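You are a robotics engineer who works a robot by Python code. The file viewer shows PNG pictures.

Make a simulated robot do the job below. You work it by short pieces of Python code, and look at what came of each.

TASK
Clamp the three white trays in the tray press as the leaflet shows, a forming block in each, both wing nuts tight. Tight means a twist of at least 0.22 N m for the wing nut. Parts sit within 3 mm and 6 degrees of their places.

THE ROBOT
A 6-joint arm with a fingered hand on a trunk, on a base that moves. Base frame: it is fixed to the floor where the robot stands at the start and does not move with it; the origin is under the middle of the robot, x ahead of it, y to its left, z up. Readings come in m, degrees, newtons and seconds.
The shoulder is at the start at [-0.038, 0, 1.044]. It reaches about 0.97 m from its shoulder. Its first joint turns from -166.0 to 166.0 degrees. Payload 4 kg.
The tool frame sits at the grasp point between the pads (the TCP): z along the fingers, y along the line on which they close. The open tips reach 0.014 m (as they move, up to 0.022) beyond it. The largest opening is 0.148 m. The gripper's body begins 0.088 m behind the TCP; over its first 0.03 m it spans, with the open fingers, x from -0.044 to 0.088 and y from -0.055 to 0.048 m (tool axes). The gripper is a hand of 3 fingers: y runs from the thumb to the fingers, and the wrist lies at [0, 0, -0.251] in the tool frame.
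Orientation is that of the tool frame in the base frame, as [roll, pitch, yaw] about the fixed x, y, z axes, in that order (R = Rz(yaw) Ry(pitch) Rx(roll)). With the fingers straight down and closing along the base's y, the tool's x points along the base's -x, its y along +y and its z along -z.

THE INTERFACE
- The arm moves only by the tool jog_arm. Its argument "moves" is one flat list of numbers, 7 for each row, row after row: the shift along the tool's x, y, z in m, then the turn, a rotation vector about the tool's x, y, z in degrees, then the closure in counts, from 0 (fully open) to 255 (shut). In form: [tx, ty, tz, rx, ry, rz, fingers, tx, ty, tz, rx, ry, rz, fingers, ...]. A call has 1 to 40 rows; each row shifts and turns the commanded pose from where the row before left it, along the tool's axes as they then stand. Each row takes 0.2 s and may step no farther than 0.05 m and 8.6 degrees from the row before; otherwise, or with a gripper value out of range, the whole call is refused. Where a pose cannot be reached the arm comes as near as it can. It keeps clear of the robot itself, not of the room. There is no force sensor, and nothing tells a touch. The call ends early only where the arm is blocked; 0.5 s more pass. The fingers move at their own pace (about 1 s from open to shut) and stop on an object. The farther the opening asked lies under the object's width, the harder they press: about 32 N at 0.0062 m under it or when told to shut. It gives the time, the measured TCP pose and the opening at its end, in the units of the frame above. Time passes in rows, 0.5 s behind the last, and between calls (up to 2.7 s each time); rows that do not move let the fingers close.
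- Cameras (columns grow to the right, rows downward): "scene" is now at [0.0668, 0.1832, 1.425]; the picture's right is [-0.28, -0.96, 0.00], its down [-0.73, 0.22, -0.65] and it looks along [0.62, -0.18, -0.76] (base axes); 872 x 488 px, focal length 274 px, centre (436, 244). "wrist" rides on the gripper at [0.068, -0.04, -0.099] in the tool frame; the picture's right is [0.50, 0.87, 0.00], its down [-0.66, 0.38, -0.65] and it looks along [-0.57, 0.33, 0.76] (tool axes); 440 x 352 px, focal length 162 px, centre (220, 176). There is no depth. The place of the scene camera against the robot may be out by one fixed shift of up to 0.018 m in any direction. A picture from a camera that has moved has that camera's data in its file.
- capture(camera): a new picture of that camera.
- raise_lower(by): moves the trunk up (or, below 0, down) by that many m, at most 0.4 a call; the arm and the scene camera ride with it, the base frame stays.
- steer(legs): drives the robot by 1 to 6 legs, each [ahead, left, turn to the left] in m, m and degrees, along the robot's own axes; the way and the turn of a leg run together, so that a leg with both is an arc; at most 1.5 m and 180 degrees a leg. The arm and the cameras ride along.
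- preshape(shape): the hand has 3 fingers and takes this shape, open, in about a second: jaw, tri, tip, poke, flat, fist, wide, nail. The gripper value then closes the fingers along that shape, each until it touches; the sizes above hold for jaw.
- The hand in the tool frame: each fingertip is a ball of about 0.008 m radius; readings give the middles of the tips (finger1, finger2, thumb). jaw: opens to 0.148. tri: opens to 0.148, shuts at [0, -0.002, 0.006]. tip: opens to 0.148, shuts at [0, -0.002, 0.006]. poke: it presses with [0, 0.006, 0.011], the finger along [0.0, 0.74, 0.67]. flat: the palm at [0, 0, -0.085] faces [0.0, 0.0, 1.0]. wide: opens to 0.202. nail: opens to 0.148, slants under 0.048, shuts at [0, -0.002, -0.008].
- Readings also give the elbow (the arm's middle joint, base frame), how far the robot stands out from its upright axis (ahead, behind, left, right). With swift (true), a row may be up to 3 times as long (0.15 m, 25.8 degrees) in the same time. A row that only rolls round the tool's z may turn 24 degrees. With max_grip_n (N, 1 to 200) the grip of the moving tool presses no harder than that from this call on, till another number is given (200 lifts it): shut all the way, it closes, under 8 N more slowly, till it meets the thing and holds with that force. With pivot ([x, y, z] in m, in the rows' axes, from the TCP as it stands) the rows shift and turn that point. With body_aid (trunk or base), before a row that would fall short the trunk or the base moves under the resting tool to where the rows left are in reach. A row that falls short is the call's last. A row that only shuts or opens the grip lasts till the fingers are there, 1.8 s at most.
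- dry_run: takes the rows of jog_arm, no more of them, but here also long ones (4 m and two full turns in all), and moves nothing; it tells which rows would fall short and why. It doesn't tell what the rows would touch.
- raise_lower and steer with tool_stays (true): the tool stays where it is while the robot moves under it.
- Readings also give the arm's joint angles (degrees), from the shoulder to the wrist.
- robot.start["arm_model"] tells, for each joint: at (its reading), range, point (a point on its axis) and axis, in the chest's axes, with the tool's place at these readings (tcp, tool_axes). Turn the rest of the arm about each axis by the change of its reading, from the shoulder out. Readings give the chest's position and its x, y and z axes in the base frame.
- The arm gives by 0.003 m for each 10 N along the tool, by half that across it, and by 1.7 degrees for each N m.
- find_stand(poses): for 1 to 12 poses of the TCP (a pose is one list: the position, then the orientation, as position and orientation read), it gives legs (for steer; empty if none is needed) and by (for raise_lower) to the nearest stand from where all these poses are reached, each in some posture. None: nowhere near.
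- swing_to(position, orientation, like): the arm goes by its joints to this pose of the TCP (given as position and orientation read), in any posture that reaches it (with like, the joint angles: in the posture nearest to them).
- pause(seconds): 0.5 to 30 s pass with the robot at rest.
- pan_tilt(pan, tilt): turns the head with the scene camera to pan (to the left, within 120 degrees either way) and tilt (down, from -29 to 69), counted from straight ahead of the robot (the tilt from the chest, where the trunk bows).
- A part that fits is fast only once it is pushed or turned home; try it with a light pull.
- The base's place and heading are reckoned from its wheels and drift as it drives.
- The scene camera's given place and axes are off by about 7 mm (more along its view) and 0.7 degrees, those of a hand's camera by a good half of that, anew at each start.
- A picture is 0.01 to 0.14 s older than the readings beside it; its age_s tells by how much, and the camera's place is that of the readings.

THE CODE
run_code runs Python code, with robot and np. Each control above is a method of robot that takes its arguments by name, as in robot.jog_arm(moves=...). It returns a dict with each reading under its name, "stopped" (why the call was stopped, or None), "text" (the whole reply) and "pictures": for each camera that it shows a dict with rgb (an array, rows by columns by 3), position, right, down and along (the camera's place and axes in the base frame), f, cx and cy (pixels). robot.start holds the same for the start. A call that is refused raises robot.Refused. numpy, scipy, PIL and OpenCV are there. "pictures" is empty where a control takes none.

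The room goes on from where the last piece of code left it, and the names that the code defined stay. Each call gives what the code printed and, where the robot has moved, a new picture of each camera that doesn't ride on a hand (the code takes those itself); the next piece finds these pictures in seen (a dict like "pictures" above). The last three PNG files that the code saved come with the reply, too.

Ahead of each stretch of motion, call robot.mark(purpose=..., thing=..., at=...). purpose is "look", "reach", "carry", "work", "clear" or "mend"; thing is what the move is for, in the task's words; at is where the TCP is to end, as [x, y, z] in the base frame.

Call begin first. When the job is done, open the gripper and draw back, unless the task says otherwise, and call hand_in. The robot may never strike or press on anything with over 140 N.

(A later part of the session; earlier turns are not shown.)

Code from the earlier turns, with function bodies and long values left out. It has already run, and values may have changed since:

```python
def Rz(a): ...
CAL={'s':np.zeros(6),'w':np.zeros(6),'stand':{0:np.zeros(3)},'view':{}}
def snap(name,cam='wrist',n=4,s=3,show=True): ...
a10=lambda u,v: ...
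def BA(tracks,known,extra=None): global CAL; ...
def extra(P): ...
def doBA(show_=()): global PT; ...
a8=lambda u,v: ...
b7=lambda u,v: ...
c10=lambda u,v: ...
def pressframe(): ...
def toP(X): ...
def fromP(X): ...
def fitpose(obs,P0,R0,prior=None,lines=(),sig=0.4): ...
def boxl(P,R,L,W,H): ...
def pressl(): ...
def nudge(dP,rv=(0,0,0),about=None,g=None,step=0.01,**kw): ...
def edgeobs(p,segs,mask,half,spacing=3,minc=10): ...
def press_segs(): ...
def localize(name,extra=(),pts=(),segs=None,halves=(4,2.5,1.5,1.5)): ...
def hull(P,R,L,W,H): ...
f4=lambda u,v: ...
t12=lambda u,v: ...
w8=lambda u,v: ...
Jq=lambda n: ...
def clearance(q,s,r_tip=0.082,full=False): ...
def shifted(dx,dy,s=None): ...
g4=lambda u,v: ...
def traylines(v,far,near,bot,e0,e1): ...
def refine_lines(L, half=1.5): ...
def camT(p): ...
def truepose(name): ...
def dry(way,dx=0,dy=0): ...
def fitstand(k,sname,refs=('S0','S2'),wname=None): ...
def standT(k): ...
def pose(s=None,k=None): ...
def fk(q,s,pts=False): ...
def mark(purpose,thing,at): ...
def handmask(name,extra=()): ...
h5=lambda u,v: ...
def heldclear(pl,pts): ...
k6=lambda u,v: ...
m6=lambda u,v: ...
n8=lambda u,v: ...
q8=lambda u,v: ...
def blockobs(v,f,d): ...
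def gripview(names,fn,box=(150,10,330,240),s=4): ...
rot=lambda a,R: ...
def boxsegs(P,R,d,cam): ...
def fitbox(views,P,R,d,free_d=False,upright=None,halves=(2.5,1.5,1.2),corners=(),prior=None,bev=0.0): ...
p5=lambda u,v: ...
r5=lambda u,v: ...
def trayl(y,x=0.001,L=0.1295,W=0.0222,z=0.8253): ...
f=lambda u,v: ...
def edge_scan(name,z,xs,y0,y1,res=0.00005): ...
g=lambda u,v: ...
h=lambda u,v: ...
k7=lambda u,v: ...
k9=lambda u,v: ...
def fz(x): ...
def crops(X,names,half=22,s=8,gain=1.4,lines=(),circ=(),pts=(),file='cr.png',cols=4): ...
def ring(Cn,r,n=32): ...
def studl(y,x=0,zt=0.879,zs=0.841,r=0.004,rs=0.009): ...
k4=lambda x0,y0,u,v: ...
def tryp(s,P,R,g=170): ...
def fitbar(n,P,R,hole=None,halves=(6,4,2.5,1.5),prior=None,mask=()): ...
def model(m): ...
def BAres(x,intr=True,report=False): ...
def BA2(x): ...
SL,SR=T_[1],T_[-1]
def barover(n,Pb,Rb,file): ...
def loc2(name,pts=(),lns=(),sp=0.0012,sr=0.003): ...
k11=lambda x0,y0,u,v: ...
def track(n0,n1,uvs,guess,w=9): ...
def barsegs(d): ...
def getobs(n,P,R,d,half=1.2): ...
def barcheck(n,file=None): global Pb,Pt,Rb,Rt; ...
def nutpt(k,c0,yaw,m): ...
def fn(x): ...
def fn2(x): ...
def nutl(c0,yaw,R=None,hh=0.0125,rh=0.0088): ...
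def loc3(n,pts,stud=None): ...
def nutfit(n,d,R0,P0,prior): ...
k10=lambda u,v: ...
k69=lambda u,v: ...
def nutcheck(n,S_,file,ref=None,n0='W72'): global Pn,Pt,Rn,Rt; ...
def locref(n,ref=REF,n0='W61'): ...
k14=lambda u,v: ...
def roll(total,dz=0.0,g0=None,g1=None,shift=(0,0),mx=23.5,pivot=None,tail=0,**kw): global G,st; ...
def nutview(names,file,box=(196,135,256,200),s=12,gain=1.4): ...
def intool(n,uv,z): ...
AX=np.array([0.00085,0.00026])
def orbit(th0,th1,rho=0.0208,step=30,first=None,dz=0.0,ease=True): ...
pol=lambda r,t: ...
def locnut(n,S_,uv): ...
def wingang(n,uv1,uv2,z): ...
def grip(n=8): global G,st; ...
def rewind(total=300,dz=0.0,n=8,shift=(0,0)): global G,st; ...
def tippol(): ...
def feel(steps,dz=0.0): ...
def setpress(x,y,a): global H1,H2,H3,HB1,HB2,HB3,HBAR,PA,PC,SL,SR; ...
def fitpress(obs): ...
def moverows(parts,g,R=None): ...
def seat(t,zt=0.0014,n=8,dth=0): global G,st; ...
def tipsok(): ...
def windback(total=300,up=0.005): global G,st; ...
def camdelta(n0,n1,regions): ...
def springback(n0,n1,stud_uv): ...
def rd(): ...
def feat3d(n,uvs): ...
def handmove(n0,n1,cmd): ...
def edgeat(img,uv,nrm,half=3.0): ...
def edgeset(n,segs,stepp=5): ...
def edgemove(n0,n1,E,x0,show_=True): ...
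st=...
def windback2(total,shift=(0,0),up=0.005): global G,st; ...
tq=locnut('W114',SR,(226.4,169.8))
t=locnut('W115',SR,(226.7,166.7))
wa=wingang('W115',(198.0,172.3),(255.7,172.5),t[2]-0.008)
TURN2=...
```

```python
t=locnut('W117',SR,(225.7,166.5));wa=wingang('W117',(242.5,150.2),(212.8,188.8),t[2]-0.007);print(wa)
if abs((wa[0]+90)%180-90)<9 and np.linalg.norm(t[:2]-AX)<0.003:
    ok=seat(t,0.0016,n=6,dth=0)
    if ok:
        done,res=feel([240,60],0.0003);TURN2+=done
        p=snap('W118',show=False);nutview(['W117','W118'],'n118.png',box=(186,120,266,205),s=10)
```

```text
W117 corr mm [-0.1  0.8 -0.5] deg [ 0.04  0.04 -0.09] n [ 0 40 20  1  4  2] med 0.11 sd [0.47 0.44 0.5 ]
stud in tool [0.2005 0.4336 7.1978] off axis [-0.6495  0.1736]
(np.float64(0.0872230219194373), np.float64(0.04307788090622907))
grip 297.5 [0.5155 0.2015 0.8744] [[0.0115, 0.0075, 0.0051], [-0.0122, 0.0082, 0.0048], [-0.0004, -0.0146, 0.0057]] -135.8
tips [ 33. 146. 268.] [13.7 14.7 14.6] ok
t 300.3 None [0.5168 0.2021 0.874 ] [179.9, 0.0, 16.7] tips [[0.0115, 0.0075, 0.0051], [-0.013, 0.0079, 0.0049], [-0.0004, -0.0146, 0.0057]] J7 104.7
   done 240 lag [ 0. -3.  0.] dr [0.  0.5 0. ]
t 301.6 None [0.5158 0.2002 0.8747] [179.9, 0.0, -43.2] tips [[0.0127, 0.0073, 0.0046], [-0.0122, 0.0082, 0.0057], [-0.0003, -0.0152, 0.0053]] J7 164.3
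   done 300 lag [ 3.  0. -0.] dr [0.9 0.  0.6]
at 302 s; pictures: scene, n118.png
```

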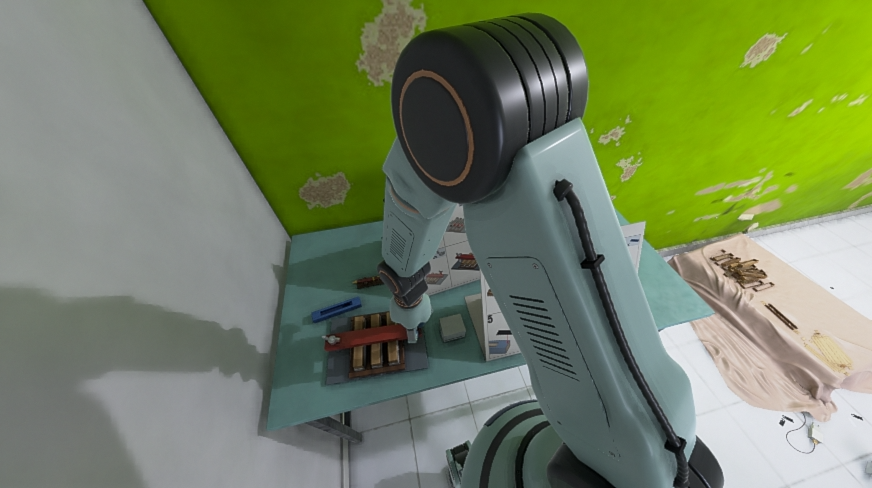

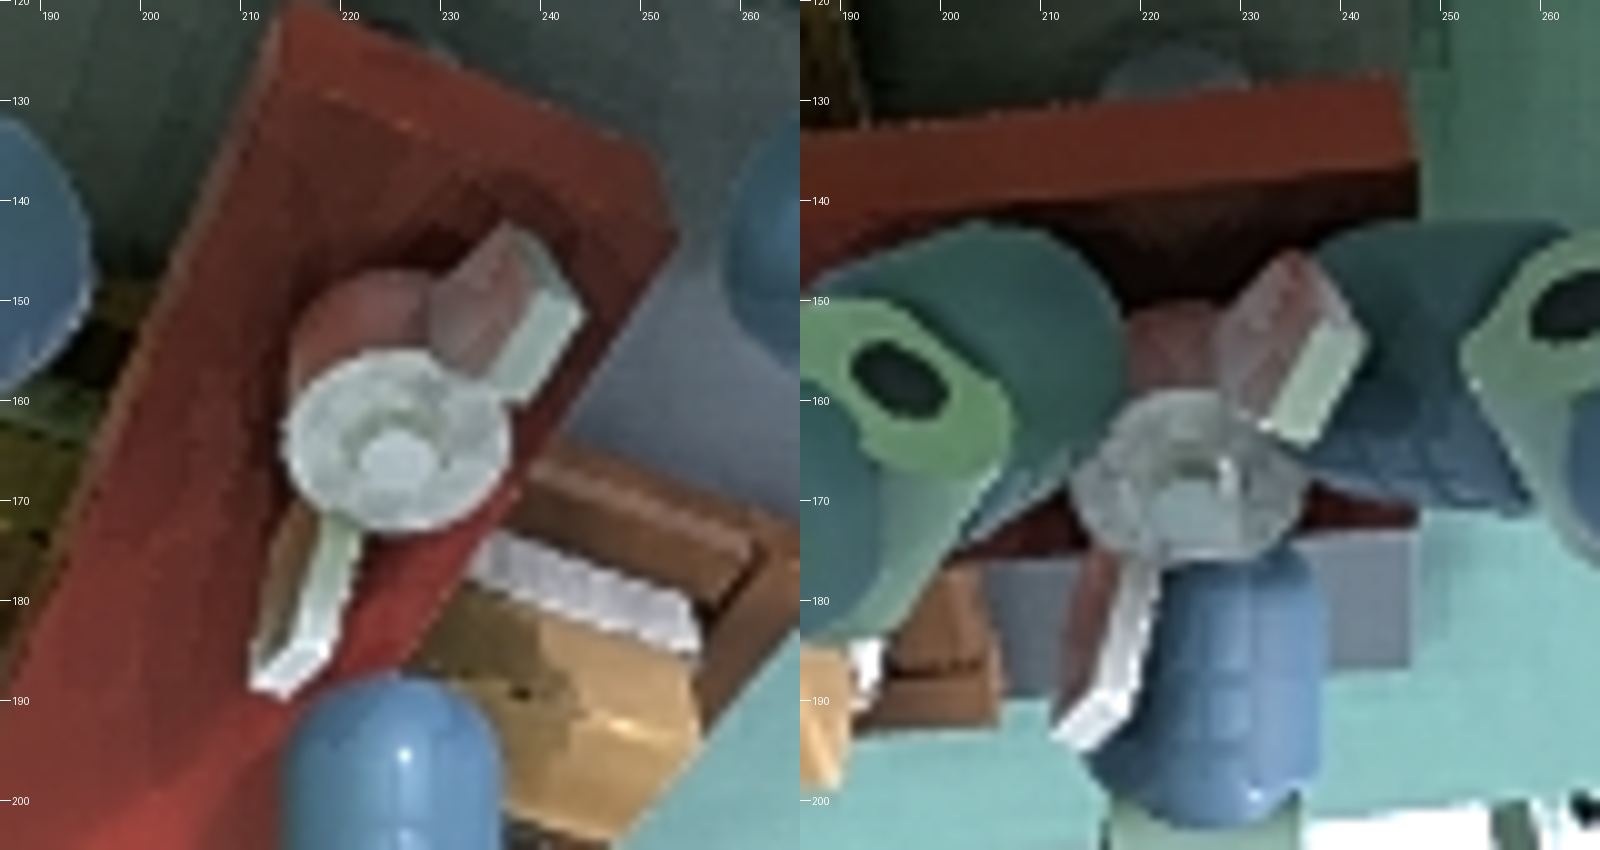

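```python
windback2(244,(0,0),0.0055)
p=snap('W119',show=False);nutview(['W100','W119'],'n119.png',box=(196,135,258,192),s=15)
```

```text
t 305.4 None [0.5159 0.2009 0.8814] J7 -80.9
at 305 s; pictures: scene, n119.png
```

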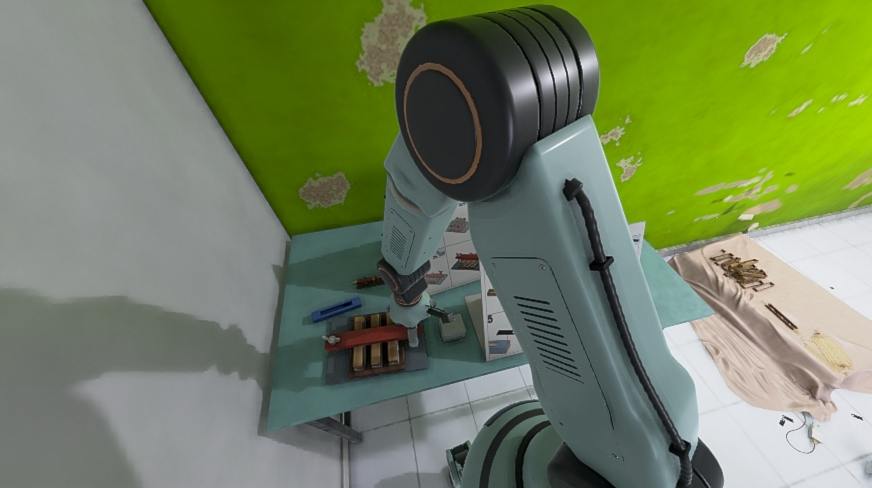

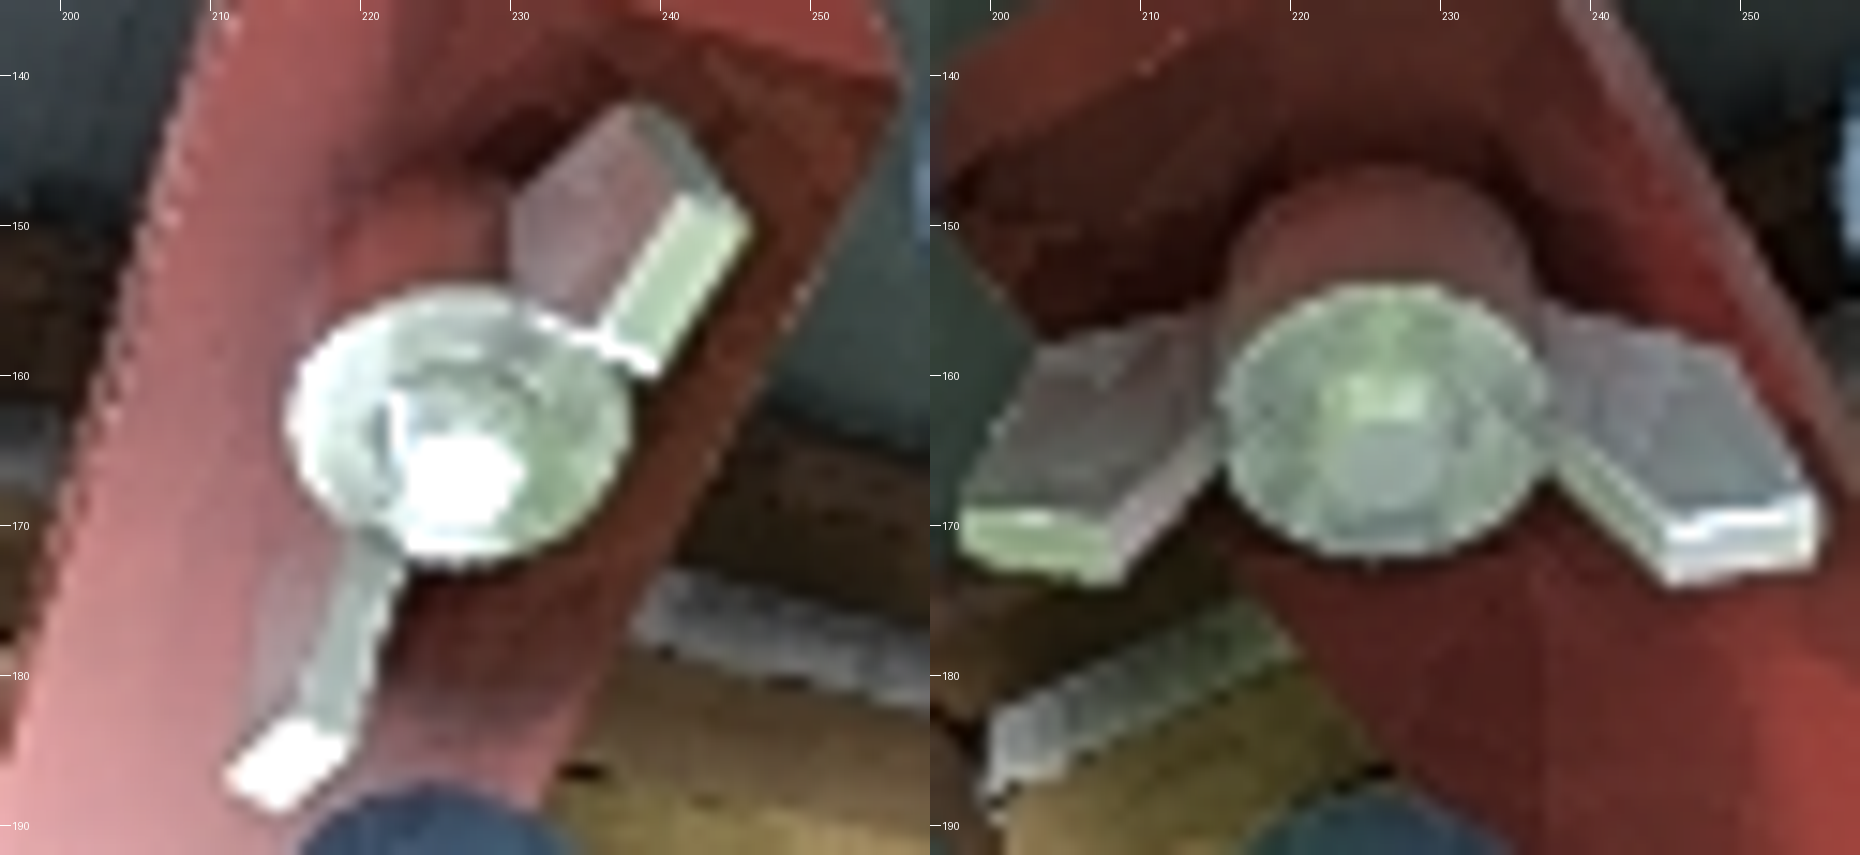

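```python
t=locnut('W119',SR,(226.2,166.1));wa=wingang('W119',(198.0,170.4),(255.0,170.3),t[2]-0.0065);print(wa)
def feel2(steps):
    global st,DONE
    for s_ in steps:
        k=int(np.ceil(s_/20));st=robot.jog_arm(moves=[0,0,0,0,0,s_/k,238]*k);DONE+=s_;a,r=tippol()
        lagJ=DONE-(st['joint angles'][6]-J70)
        print('done',DONE,'lag',(A0-a).round(0),'dr',(r-Q0).round(1),'J7',st['joint angles'][6],'J7 lag',round(lagJ,1),st['stopped'])
        if st['stopped'] or np.abs(A0-a).max()>7.5 or (r-Q0).max()>2.2:return True
    return False
if abs(wa[0]-60)<9 and np.linalg.norm(t[:2]-AX)<0.003:
    ok=seat(t,0.0016,n=20,dth=0)
    p=snap('W120',show=False);A0,Q0=tippol();DONE=0;J70=st['joint angles'][6]
    if ok:
        res=feel2([60,30,25,25,25,25,25])
        p=snap('W121',show=False);nutview(['W120','W121'],'n121.png',box=(186,120,266,205),s=10)
```

```text
W119 corr mm [0.5 1.3 0.3] deg [ 0.1  -0.   -0.13] n [18 39  2  4  6  7  4] med 0.19 sd [0.47 0.4  0.5 ]
stud in tool [0.9233 0.4526 6.9094] off axis [0.0733 0.1926]
(np.float64(60.08137796579062), np.float64(0.04304374062476072))
grip 307.5 [0.5147 0.2028 0.8738] [[0.0117, 0.0046, 0.0019], [-0.0121, 0.0079, 0.0035], [-0.0009, -0.0141, 0.0034]] -80.1
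tips [ 21. 147. 266.] [12.6 14.5 14.1] ok
done 60 lag [0. 0. 0.] dr [0. 0. 0.] J7 -19.9 J7 lag -0.2 None
done 90 lag [0. 0. 0.] dr [0. 0. 0.] J7 10.5 J7 lag -0.6 None
done 115 lag [-5. -6.  0.] dr [-0.6  1.4  0. ] J7 36.3 J7 lag -1.4 None
done 140 lag [-5. -6.  0.] dr [0.4 1.4 0. ] J7 61.5 J7 lag -1.6 None
done 165 lag [-10.  -6.   0.] dr [0.1 1.4 0. ] J7 85.1 J7 lag -0.2 None
at 312 s; pictures: scene, n121.png
```

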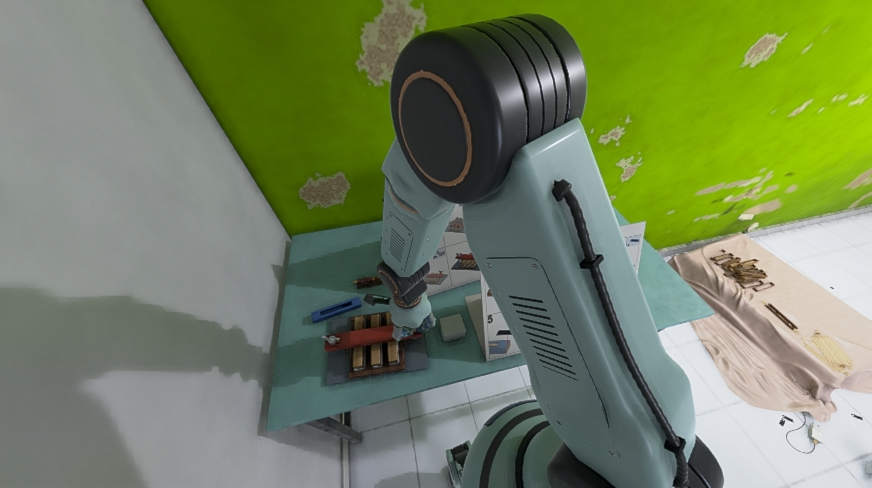

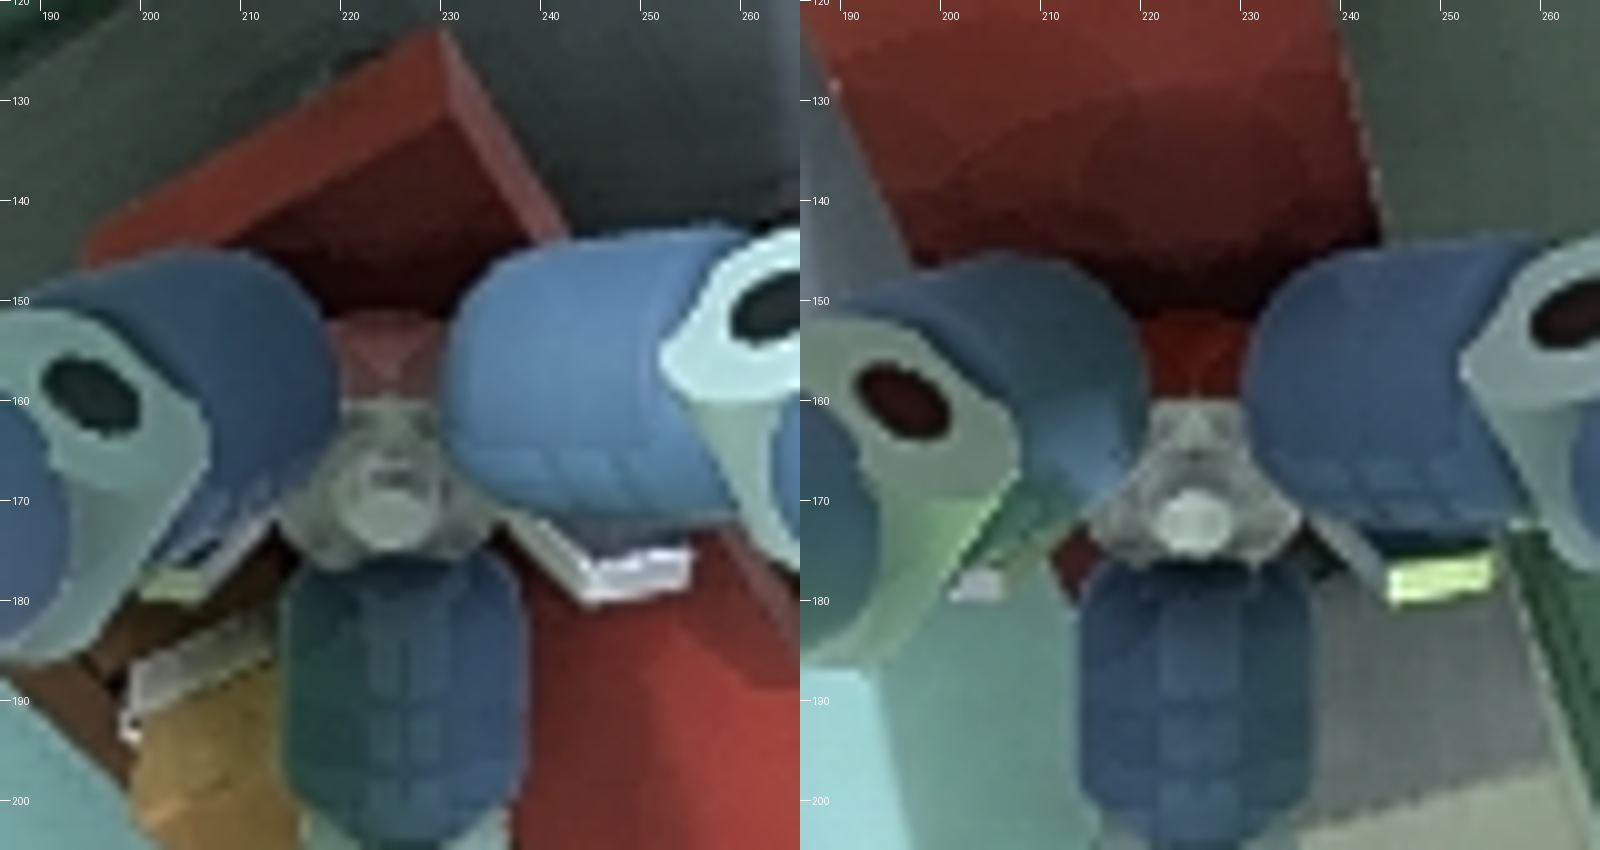

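```python
A0,Q0=tippol()
res=feel2([24,24])
p=snap('W122',show=False);nutview(['W121','W122'],'n122.png',box=(186,120,266,205),s=10)
```

```text
done 189 lag [0. 0. 0.] dr [0. 0. 0.] J7 108.8 J7 lag 0.1 None
done 213 lag [3. 6. 0.] dr [-0.7 -1.5  0. ] J7 132.8 J7 lag 0.1 None
at 313 s; pictures: scene, n122.png
```

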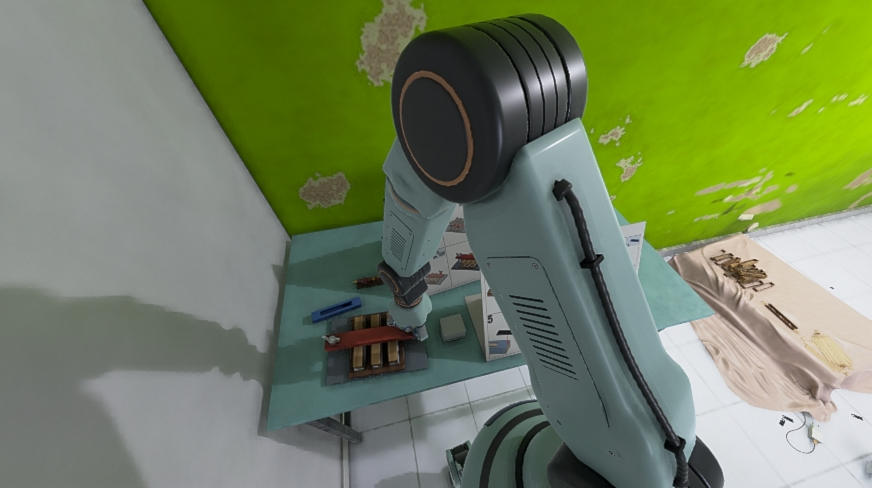

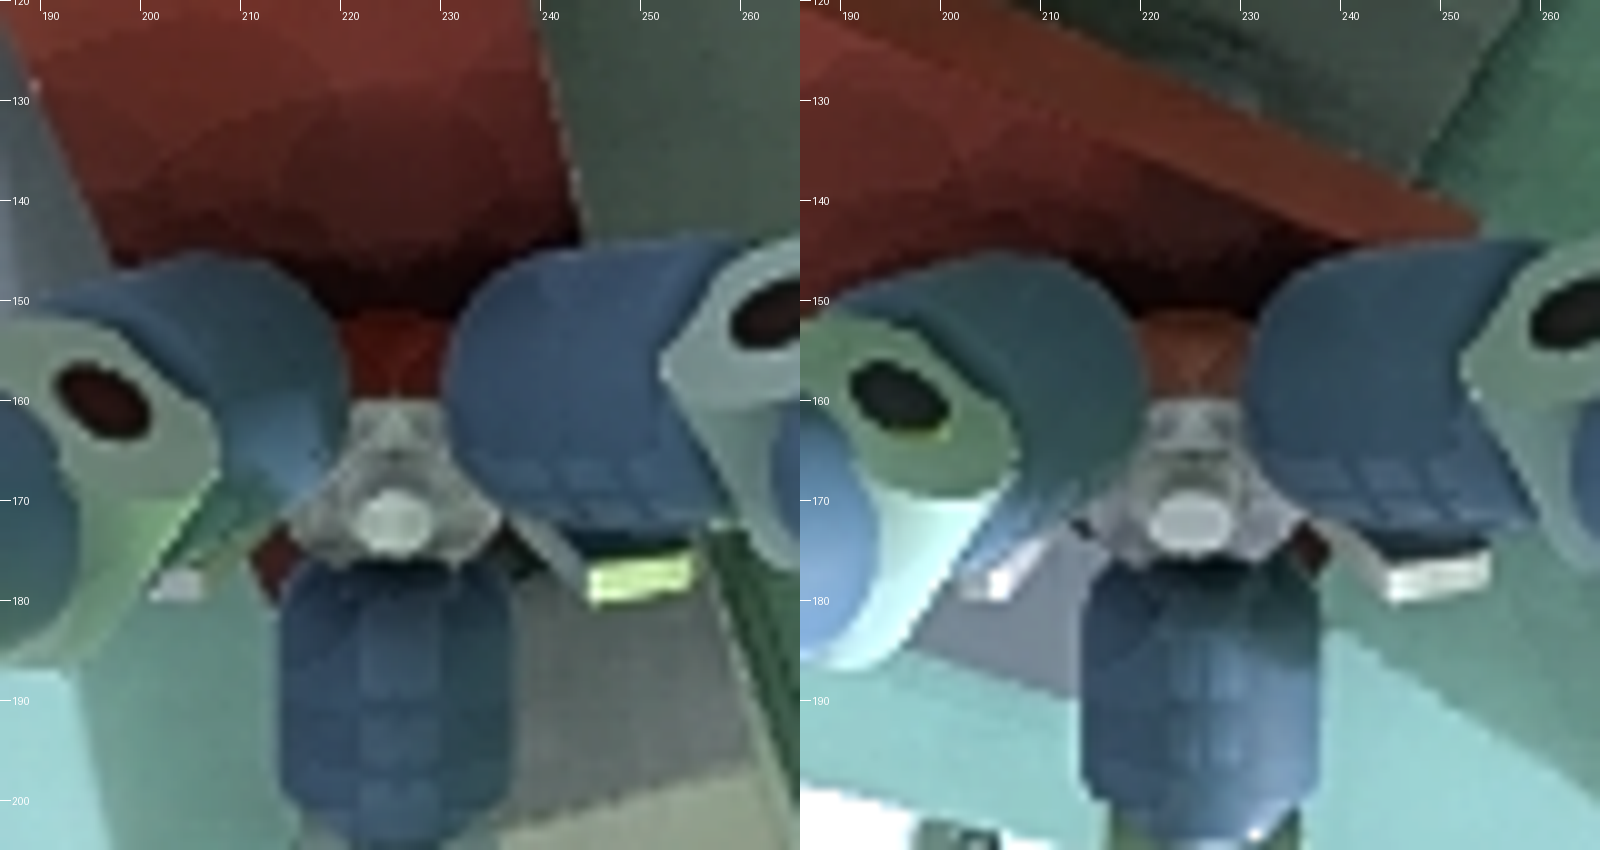

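```python
res=feel2([32])
p=snap('W123',show=False);nutview(['W122','W123'],'n123.png',box=(186,120,266,205),s=10)
```

```text
done 245 lag [3. 6. 0.] dr [-0.1 -1.5  0. ] J7 165.1 J7 lag -0.2 None
at 314 s; pictures: scene, n123.png
```

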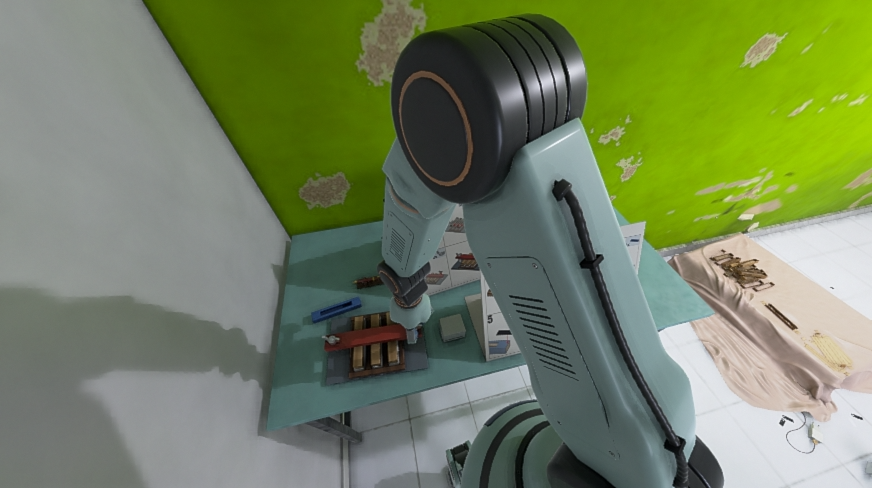

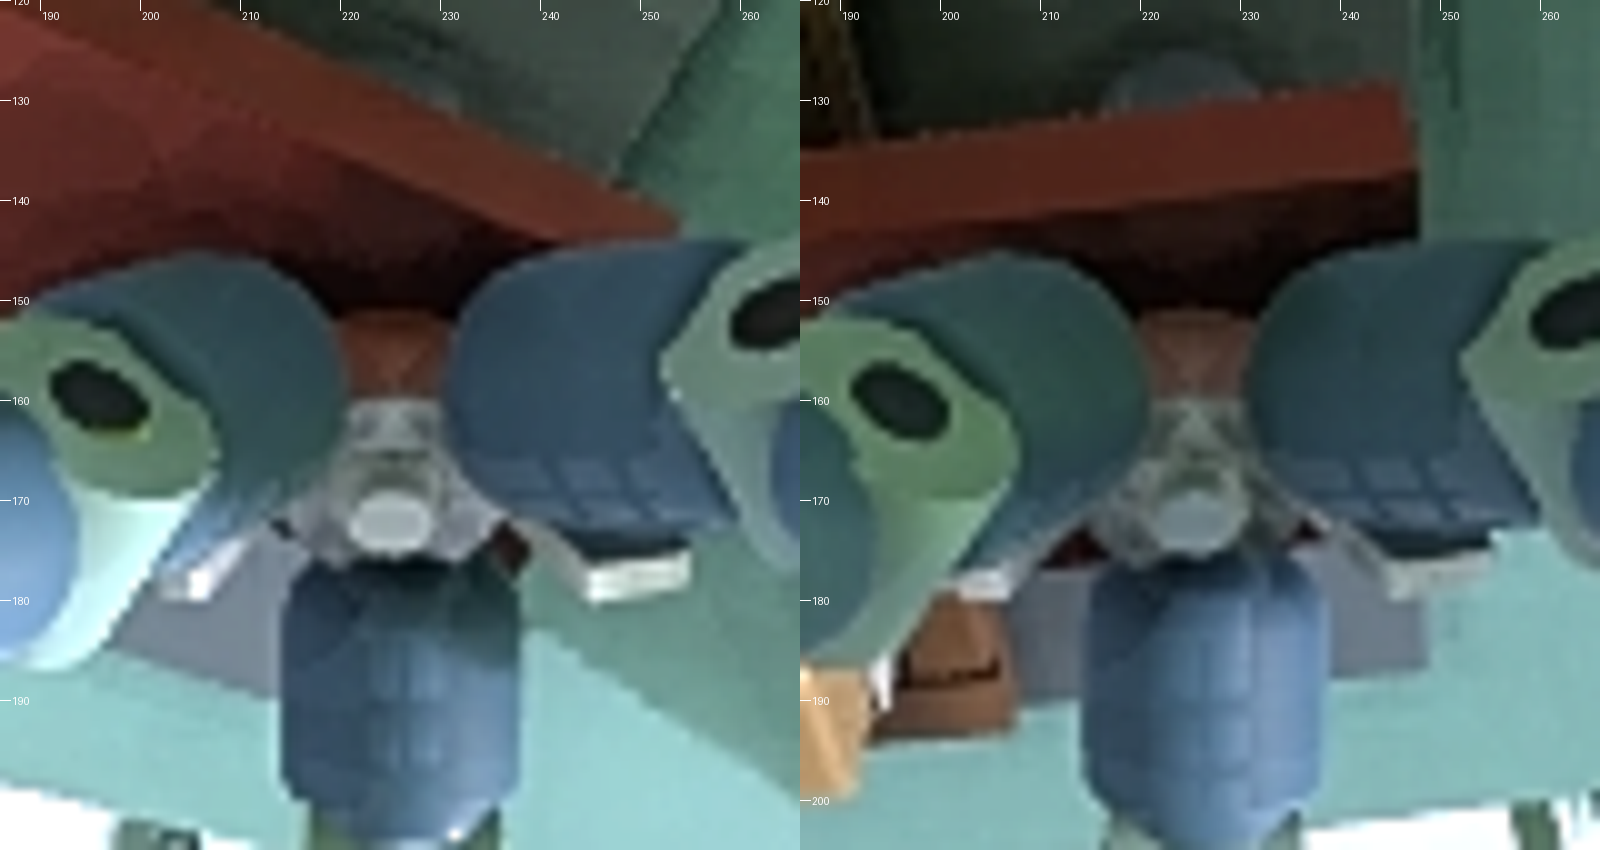

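```python
TURN2+=DONE;print(TURN2)
windback2(122,(0,0),0.0055)
p=snap('W124',show=False);nutview(['W100','W124'],'n124.png',box=(196,135,258,192),s=15)
```

```text
1455
t 317.0 None [0.5161 0.2025 0.8814] J7 43.5
at 317 s; pictures: scene, n124.png
```

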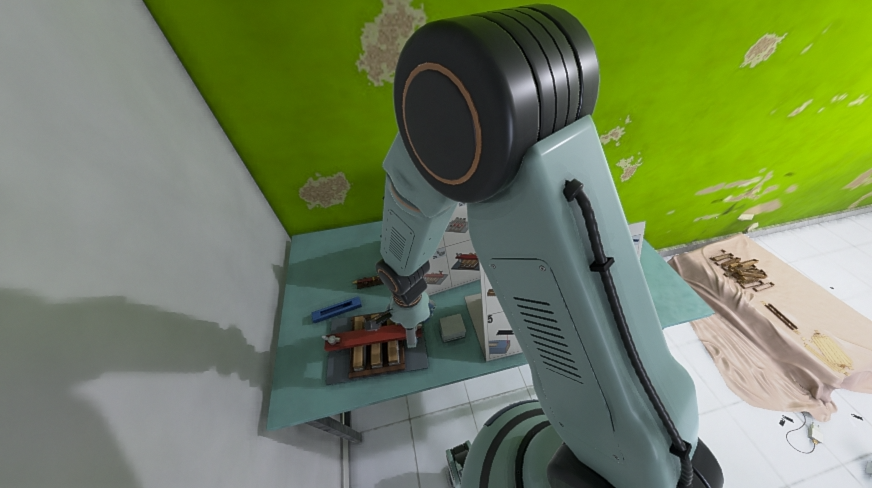

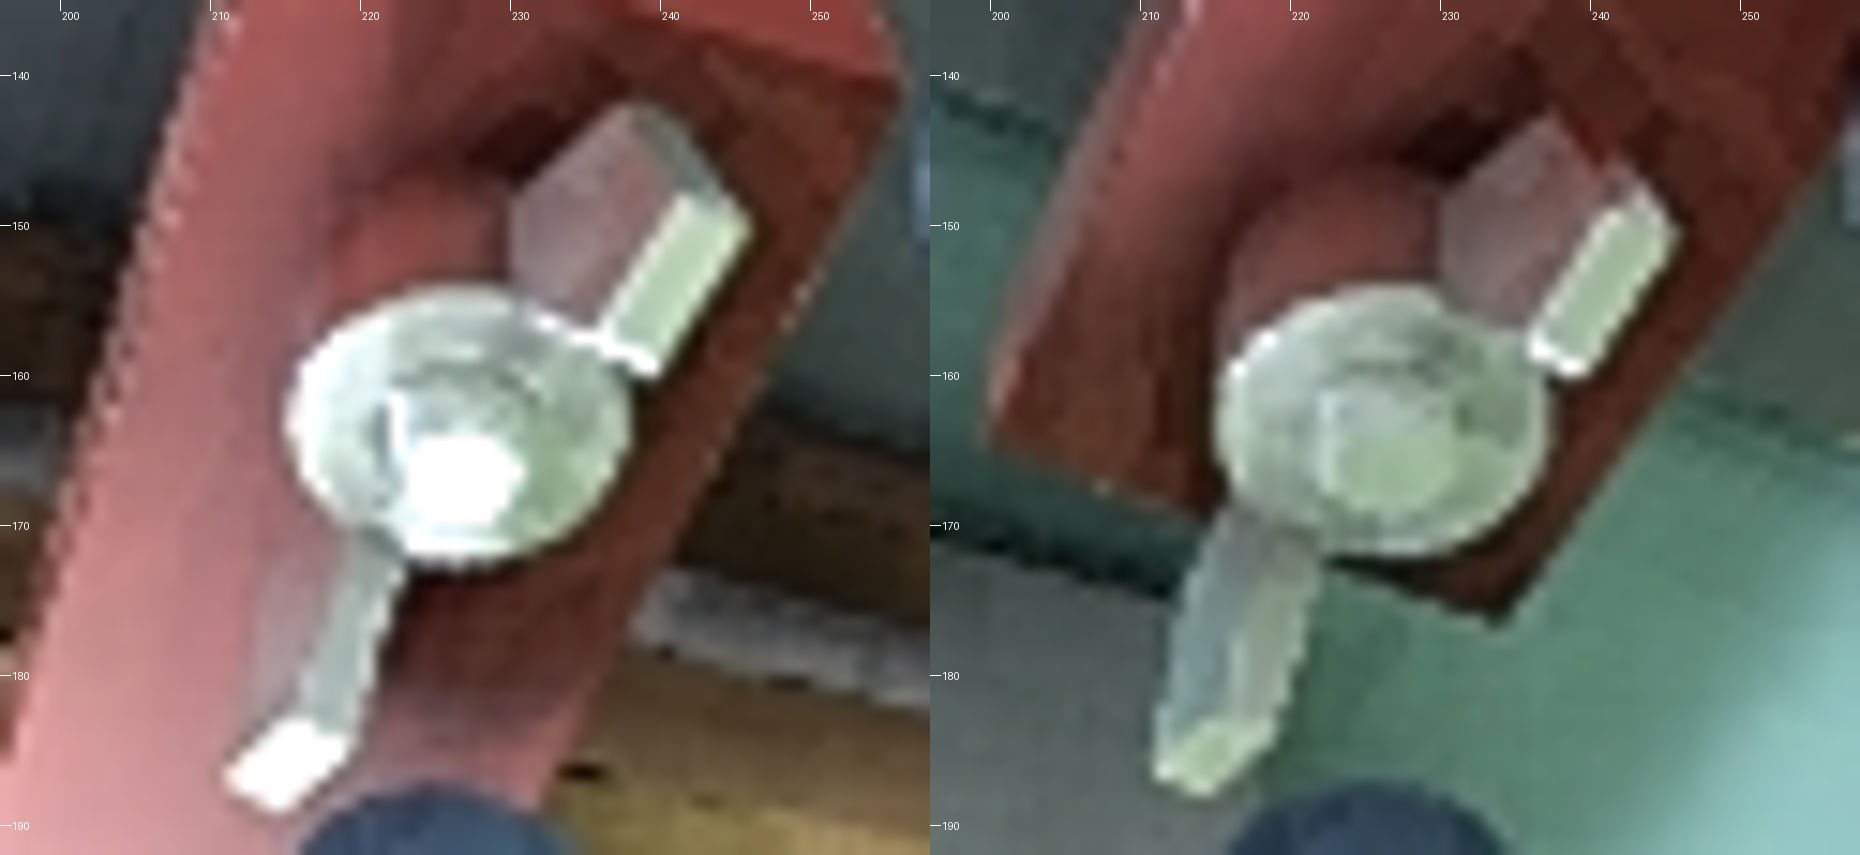

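```python
t=locnut('W124',SR,(226.7,166.5));wa=wingang('W124',(244.0,149.3),(212.6,187.2),t[2]-0.006);print(wa)
if abs((wa[0]+90)%180-90)<9 and np.linalg.norm(t[:2]-AX)<0.003:
    ok=seat(t,0.0018,n=20,dth=0)
    p=snap('W125',show=False);A0,Q0=tippol();DONE=0;J70=st['joint angles'][6]
    if ok:
        res=feel2([24])
        p=snap('W126',show=False);nutview(['W125','W126'],'n126.png',box=(186,120,266,205),s=10)
```

```text
Traceback (most recent call last):
  File "code206", line 1, in <module>
    t=locnut('W124',SR,(226.7,166.5));wa=wingang('W124',(244.0,149.3),(212.6,187.2),t[2]-0.006);print(wa)
  File "code151", line 3, in locnut
    localize(n,[H1,H2,H3,HB1,HB2,HB3,HBAR,hull(SL+[0,0,0.012],np.eye(3),0.05,0.05,0.03),hull(SR+[0,0,0.012],np.eye(3),0.05,0.05,0.03)],pts=[(S_,uv)],halves=(3,2,1.5,1.2))
    ~~~~~~~~^^^^^^^^^^^^^^^^^^^^^^^^^^^^^^^^^^^^^^^^^^^^^^^^^^^^^^^^^^^^^^^^^^^^^^^^^^^^^^^^^^^^^^^^^^^^^^^^^^^^^^^^^^^^^^^^^^^^^^^^^^^^^^^^^^^^^^^^^^^^^^^^^^^^^^^^^^^^^^
  File "code37", line 52, in localize
    e=np.einsum('ij,ij->i',proj(C(name),np.array([o[0] for o in ob]))-np.array([o[2] for o in ob]),np.array([o[1] for o in ob]))
                           ~~~~^^^^^^^^^^^^^^^^^^^^^^^^^^^^^^^^^^^^^^
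  File "code2", line 13, in proj
    X=np.asarray(X,float)-p['position']; z=X@p['along']
      ~~~~~~~~~~~~~~~~~~~^~~~~~~~~~~~~~
ValueError: operands could not be broadcast together with shapes (0,) (3,)
at 317 s; pictures: none, as the robot has not moved
```

```python
CAL['view']['W124']=np.zeros(6)
t=intool('W124',(226.7,166.5),0.0070);wa=wingang('W124',(244.0,149.3),(212.6,187.2),t[2]-0.006);print(t*1000,wa)
if abs((wa[0]+90)%180-90)<9 and np.linalg.norm(t[:2]-AX)<0.003:
    ok=seat(t,0.0018,n=20,dth=0)
    p=snap('W125',show=False);A0,Q0=tippol();DONE=0;J70=st['joint angles'][6]
    if ok:
        res=feel2([24])
        p=snap('W126',show=False);nutview(['W125','W126'],'n126.png',box=(186,120,266,205),s=10)
```

```text
[0.7214 1.0387 7.    ] (np.float64(2.1041071535102045), np.float64(0.04298344685372723))
grip 319.3 [0.5174 0.2026 0.8757] [[0.0118, 0.0079, 0.0049], [-0.0125, 0.0069, 0.005], [-0.0007, -0.0142, 0.0058]] 43.7
tips [ 34. 151. 267.] [14.2 14.3 14.2] ok
done 24 lag [8. 6. 0.] dr [-2.3 -0.8  0. ] J7 67.2 J7 lag 0.5 None
at 321 s; pictures: scene, n126.png
```

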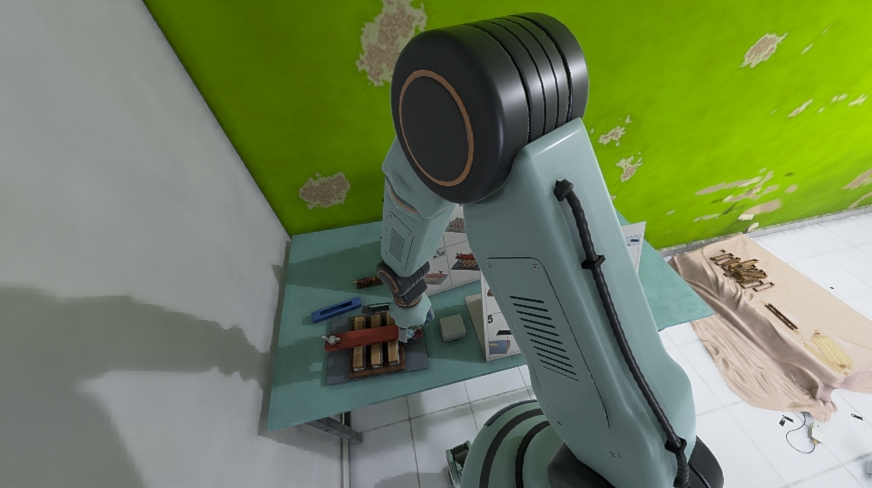

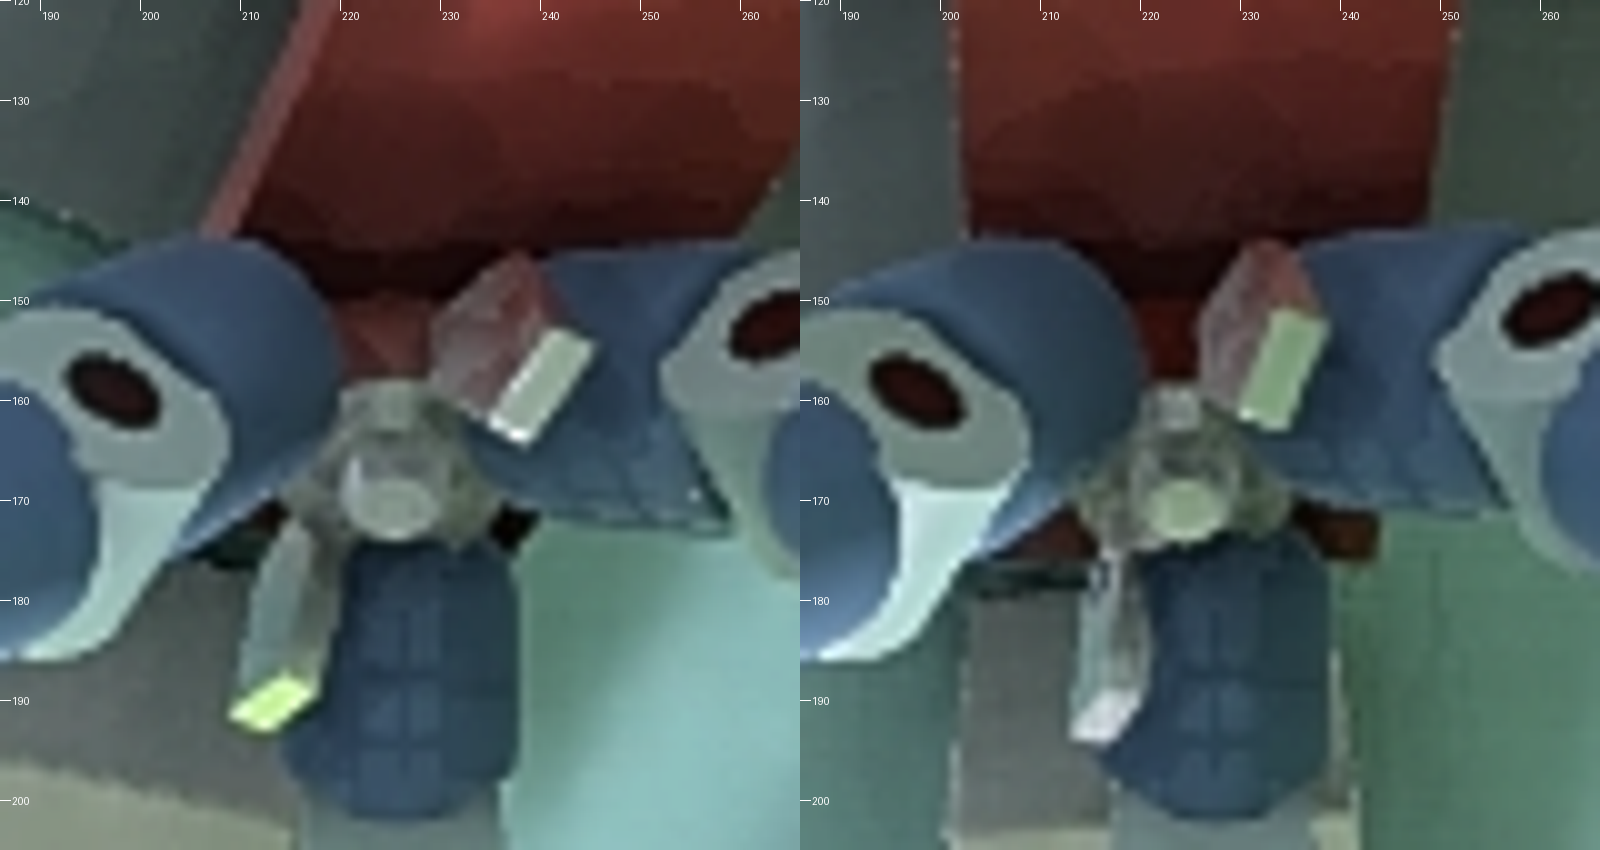

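```python
st=robot.jog_arm(moves=[0,0,0,0,0,7,238, 0,0,0,0,0,7,238, 0,0,0,0,0,6,238]);DONE+=20;a,r=tippol()
print('lag',(A0-a).round(0),'dr',(r-Q0).round(1),'J7 lag',DONE-(st['joint angles'][6]-J70),st['orientation'],st['joint angles'])
p=snap('W127',show=True);nutview(['W104','W127'],'n127.png',box=(186,120,266,205),s=10)
```

```text
lag [8. 6. 0.] dr [-2.3 -0.8  0. ] J7 lag 0.4000000000000057 [-180.0, -0.1, 34.2] [-25.0, 32.6, 0.0, 127.7, -6.4, 16.0, 87.3]
at 322 s; pictures: scene, W127.png, n127.png
```

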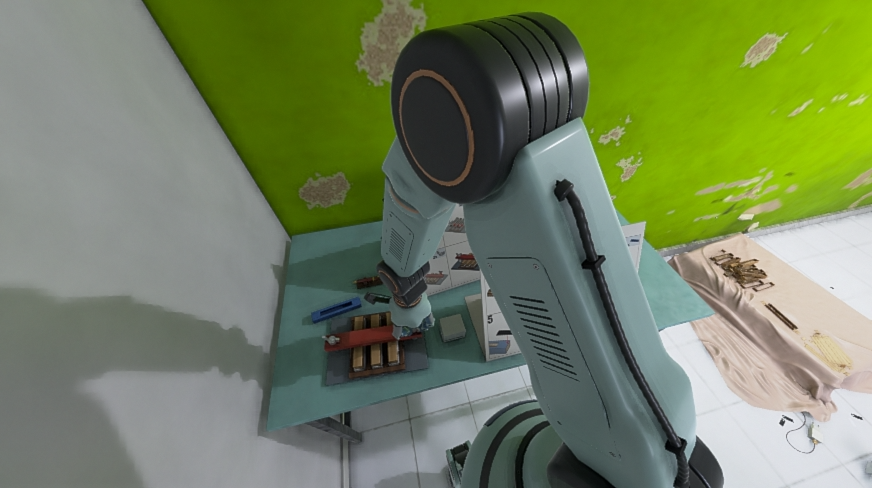

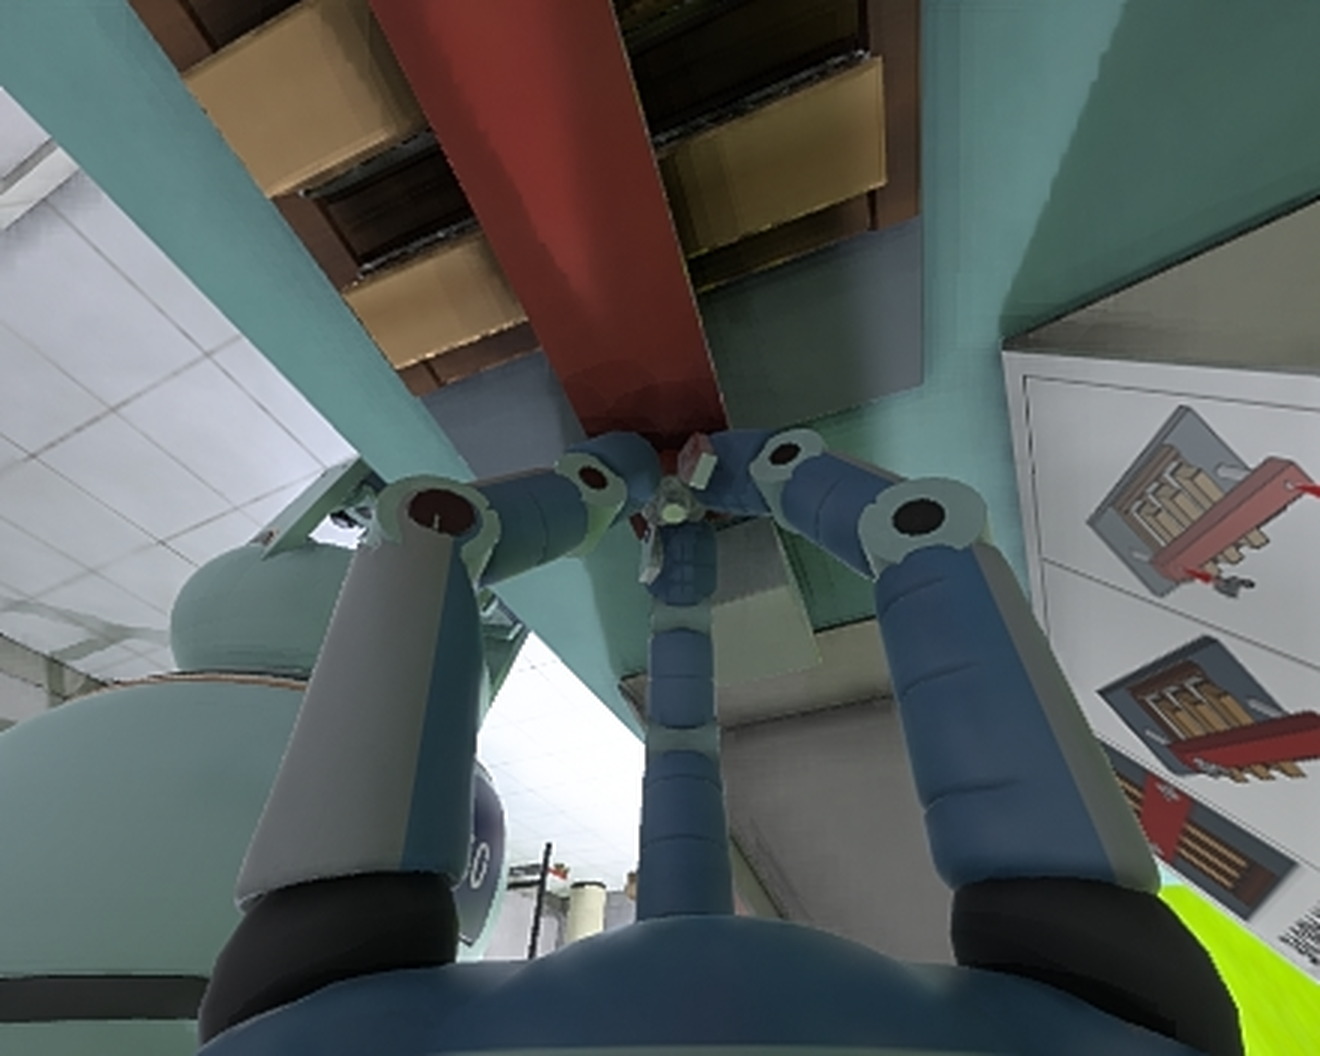

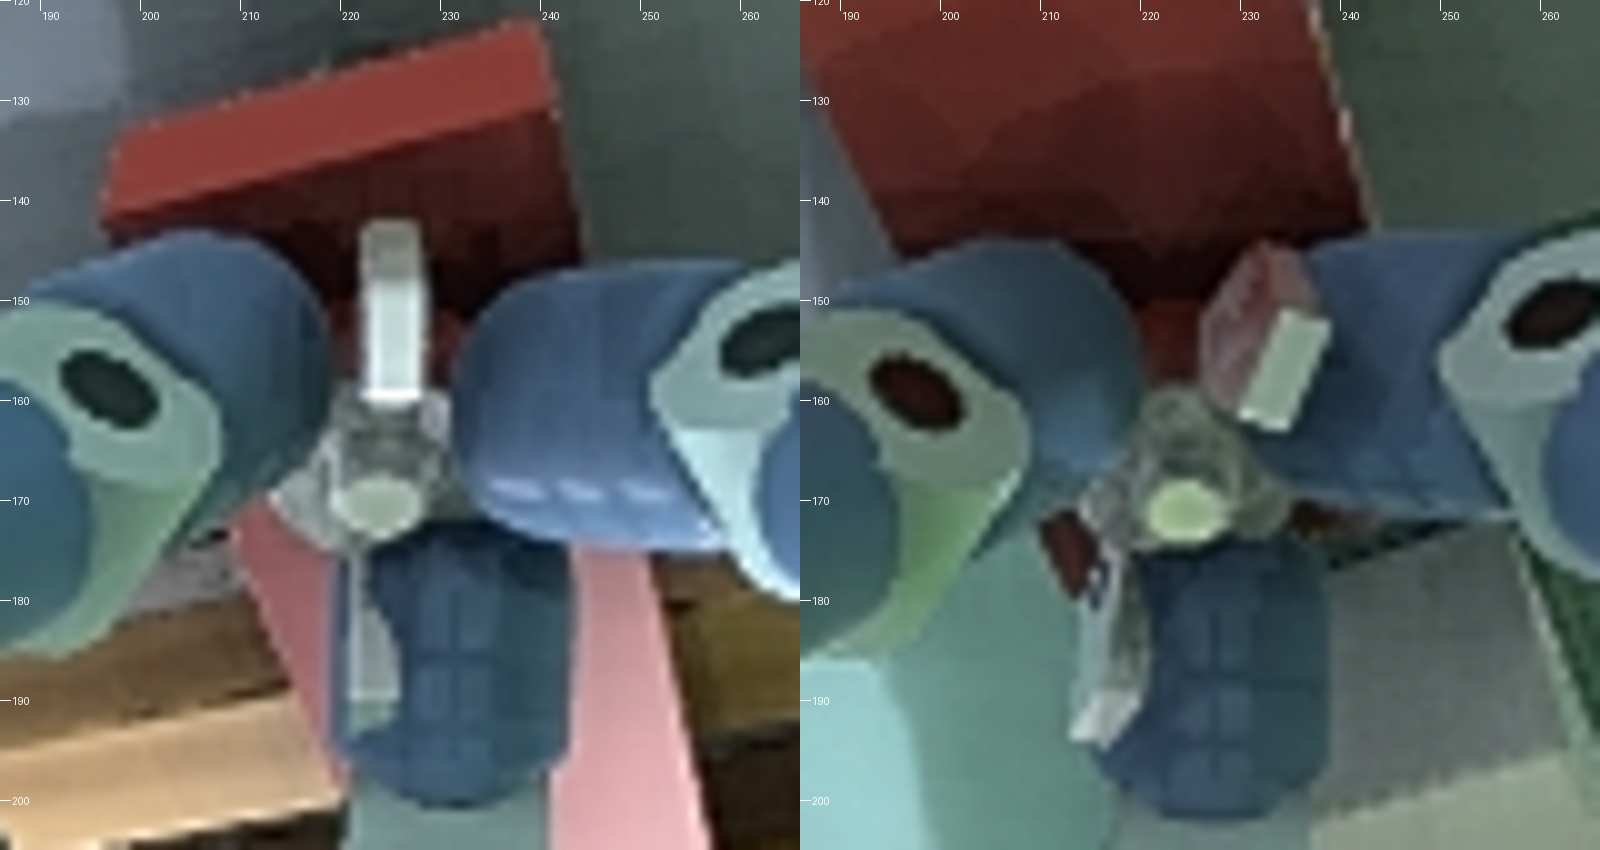

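```python
def tight(n,deg):
    global st,DONE
    k=int(np.ceil(deg/7.5));st=robot.jog_arm(moves=[0,0,0,0,0,deg/k,238]*k);DONE+=deg;a,r=tippol()
    print('done',DONE,'lag',(A0-a).round(0),'dr',(r-Q0).round(1),'J7 lag',round(DONE-(st['joint angles'][6]-J70),1),st['orientation'],st['joint angles'],st['stopped'])
    snap(n,show=False);nutview(['W104',n],'n'+n+'.png',box=(186,120,266,205),s=10)
tight('W128',22)
```

```text
done 66 lag [6. 6. 0.] dr [-1.9 -0.8  0. ] J7 lag 0.7 [179.8, -0.2, 12.7] [-25.0, 32.5, 0.0, 127.9, -6.7, 15.8, 109.0] None
at 323 s; pictures: scene, nW128.png
```

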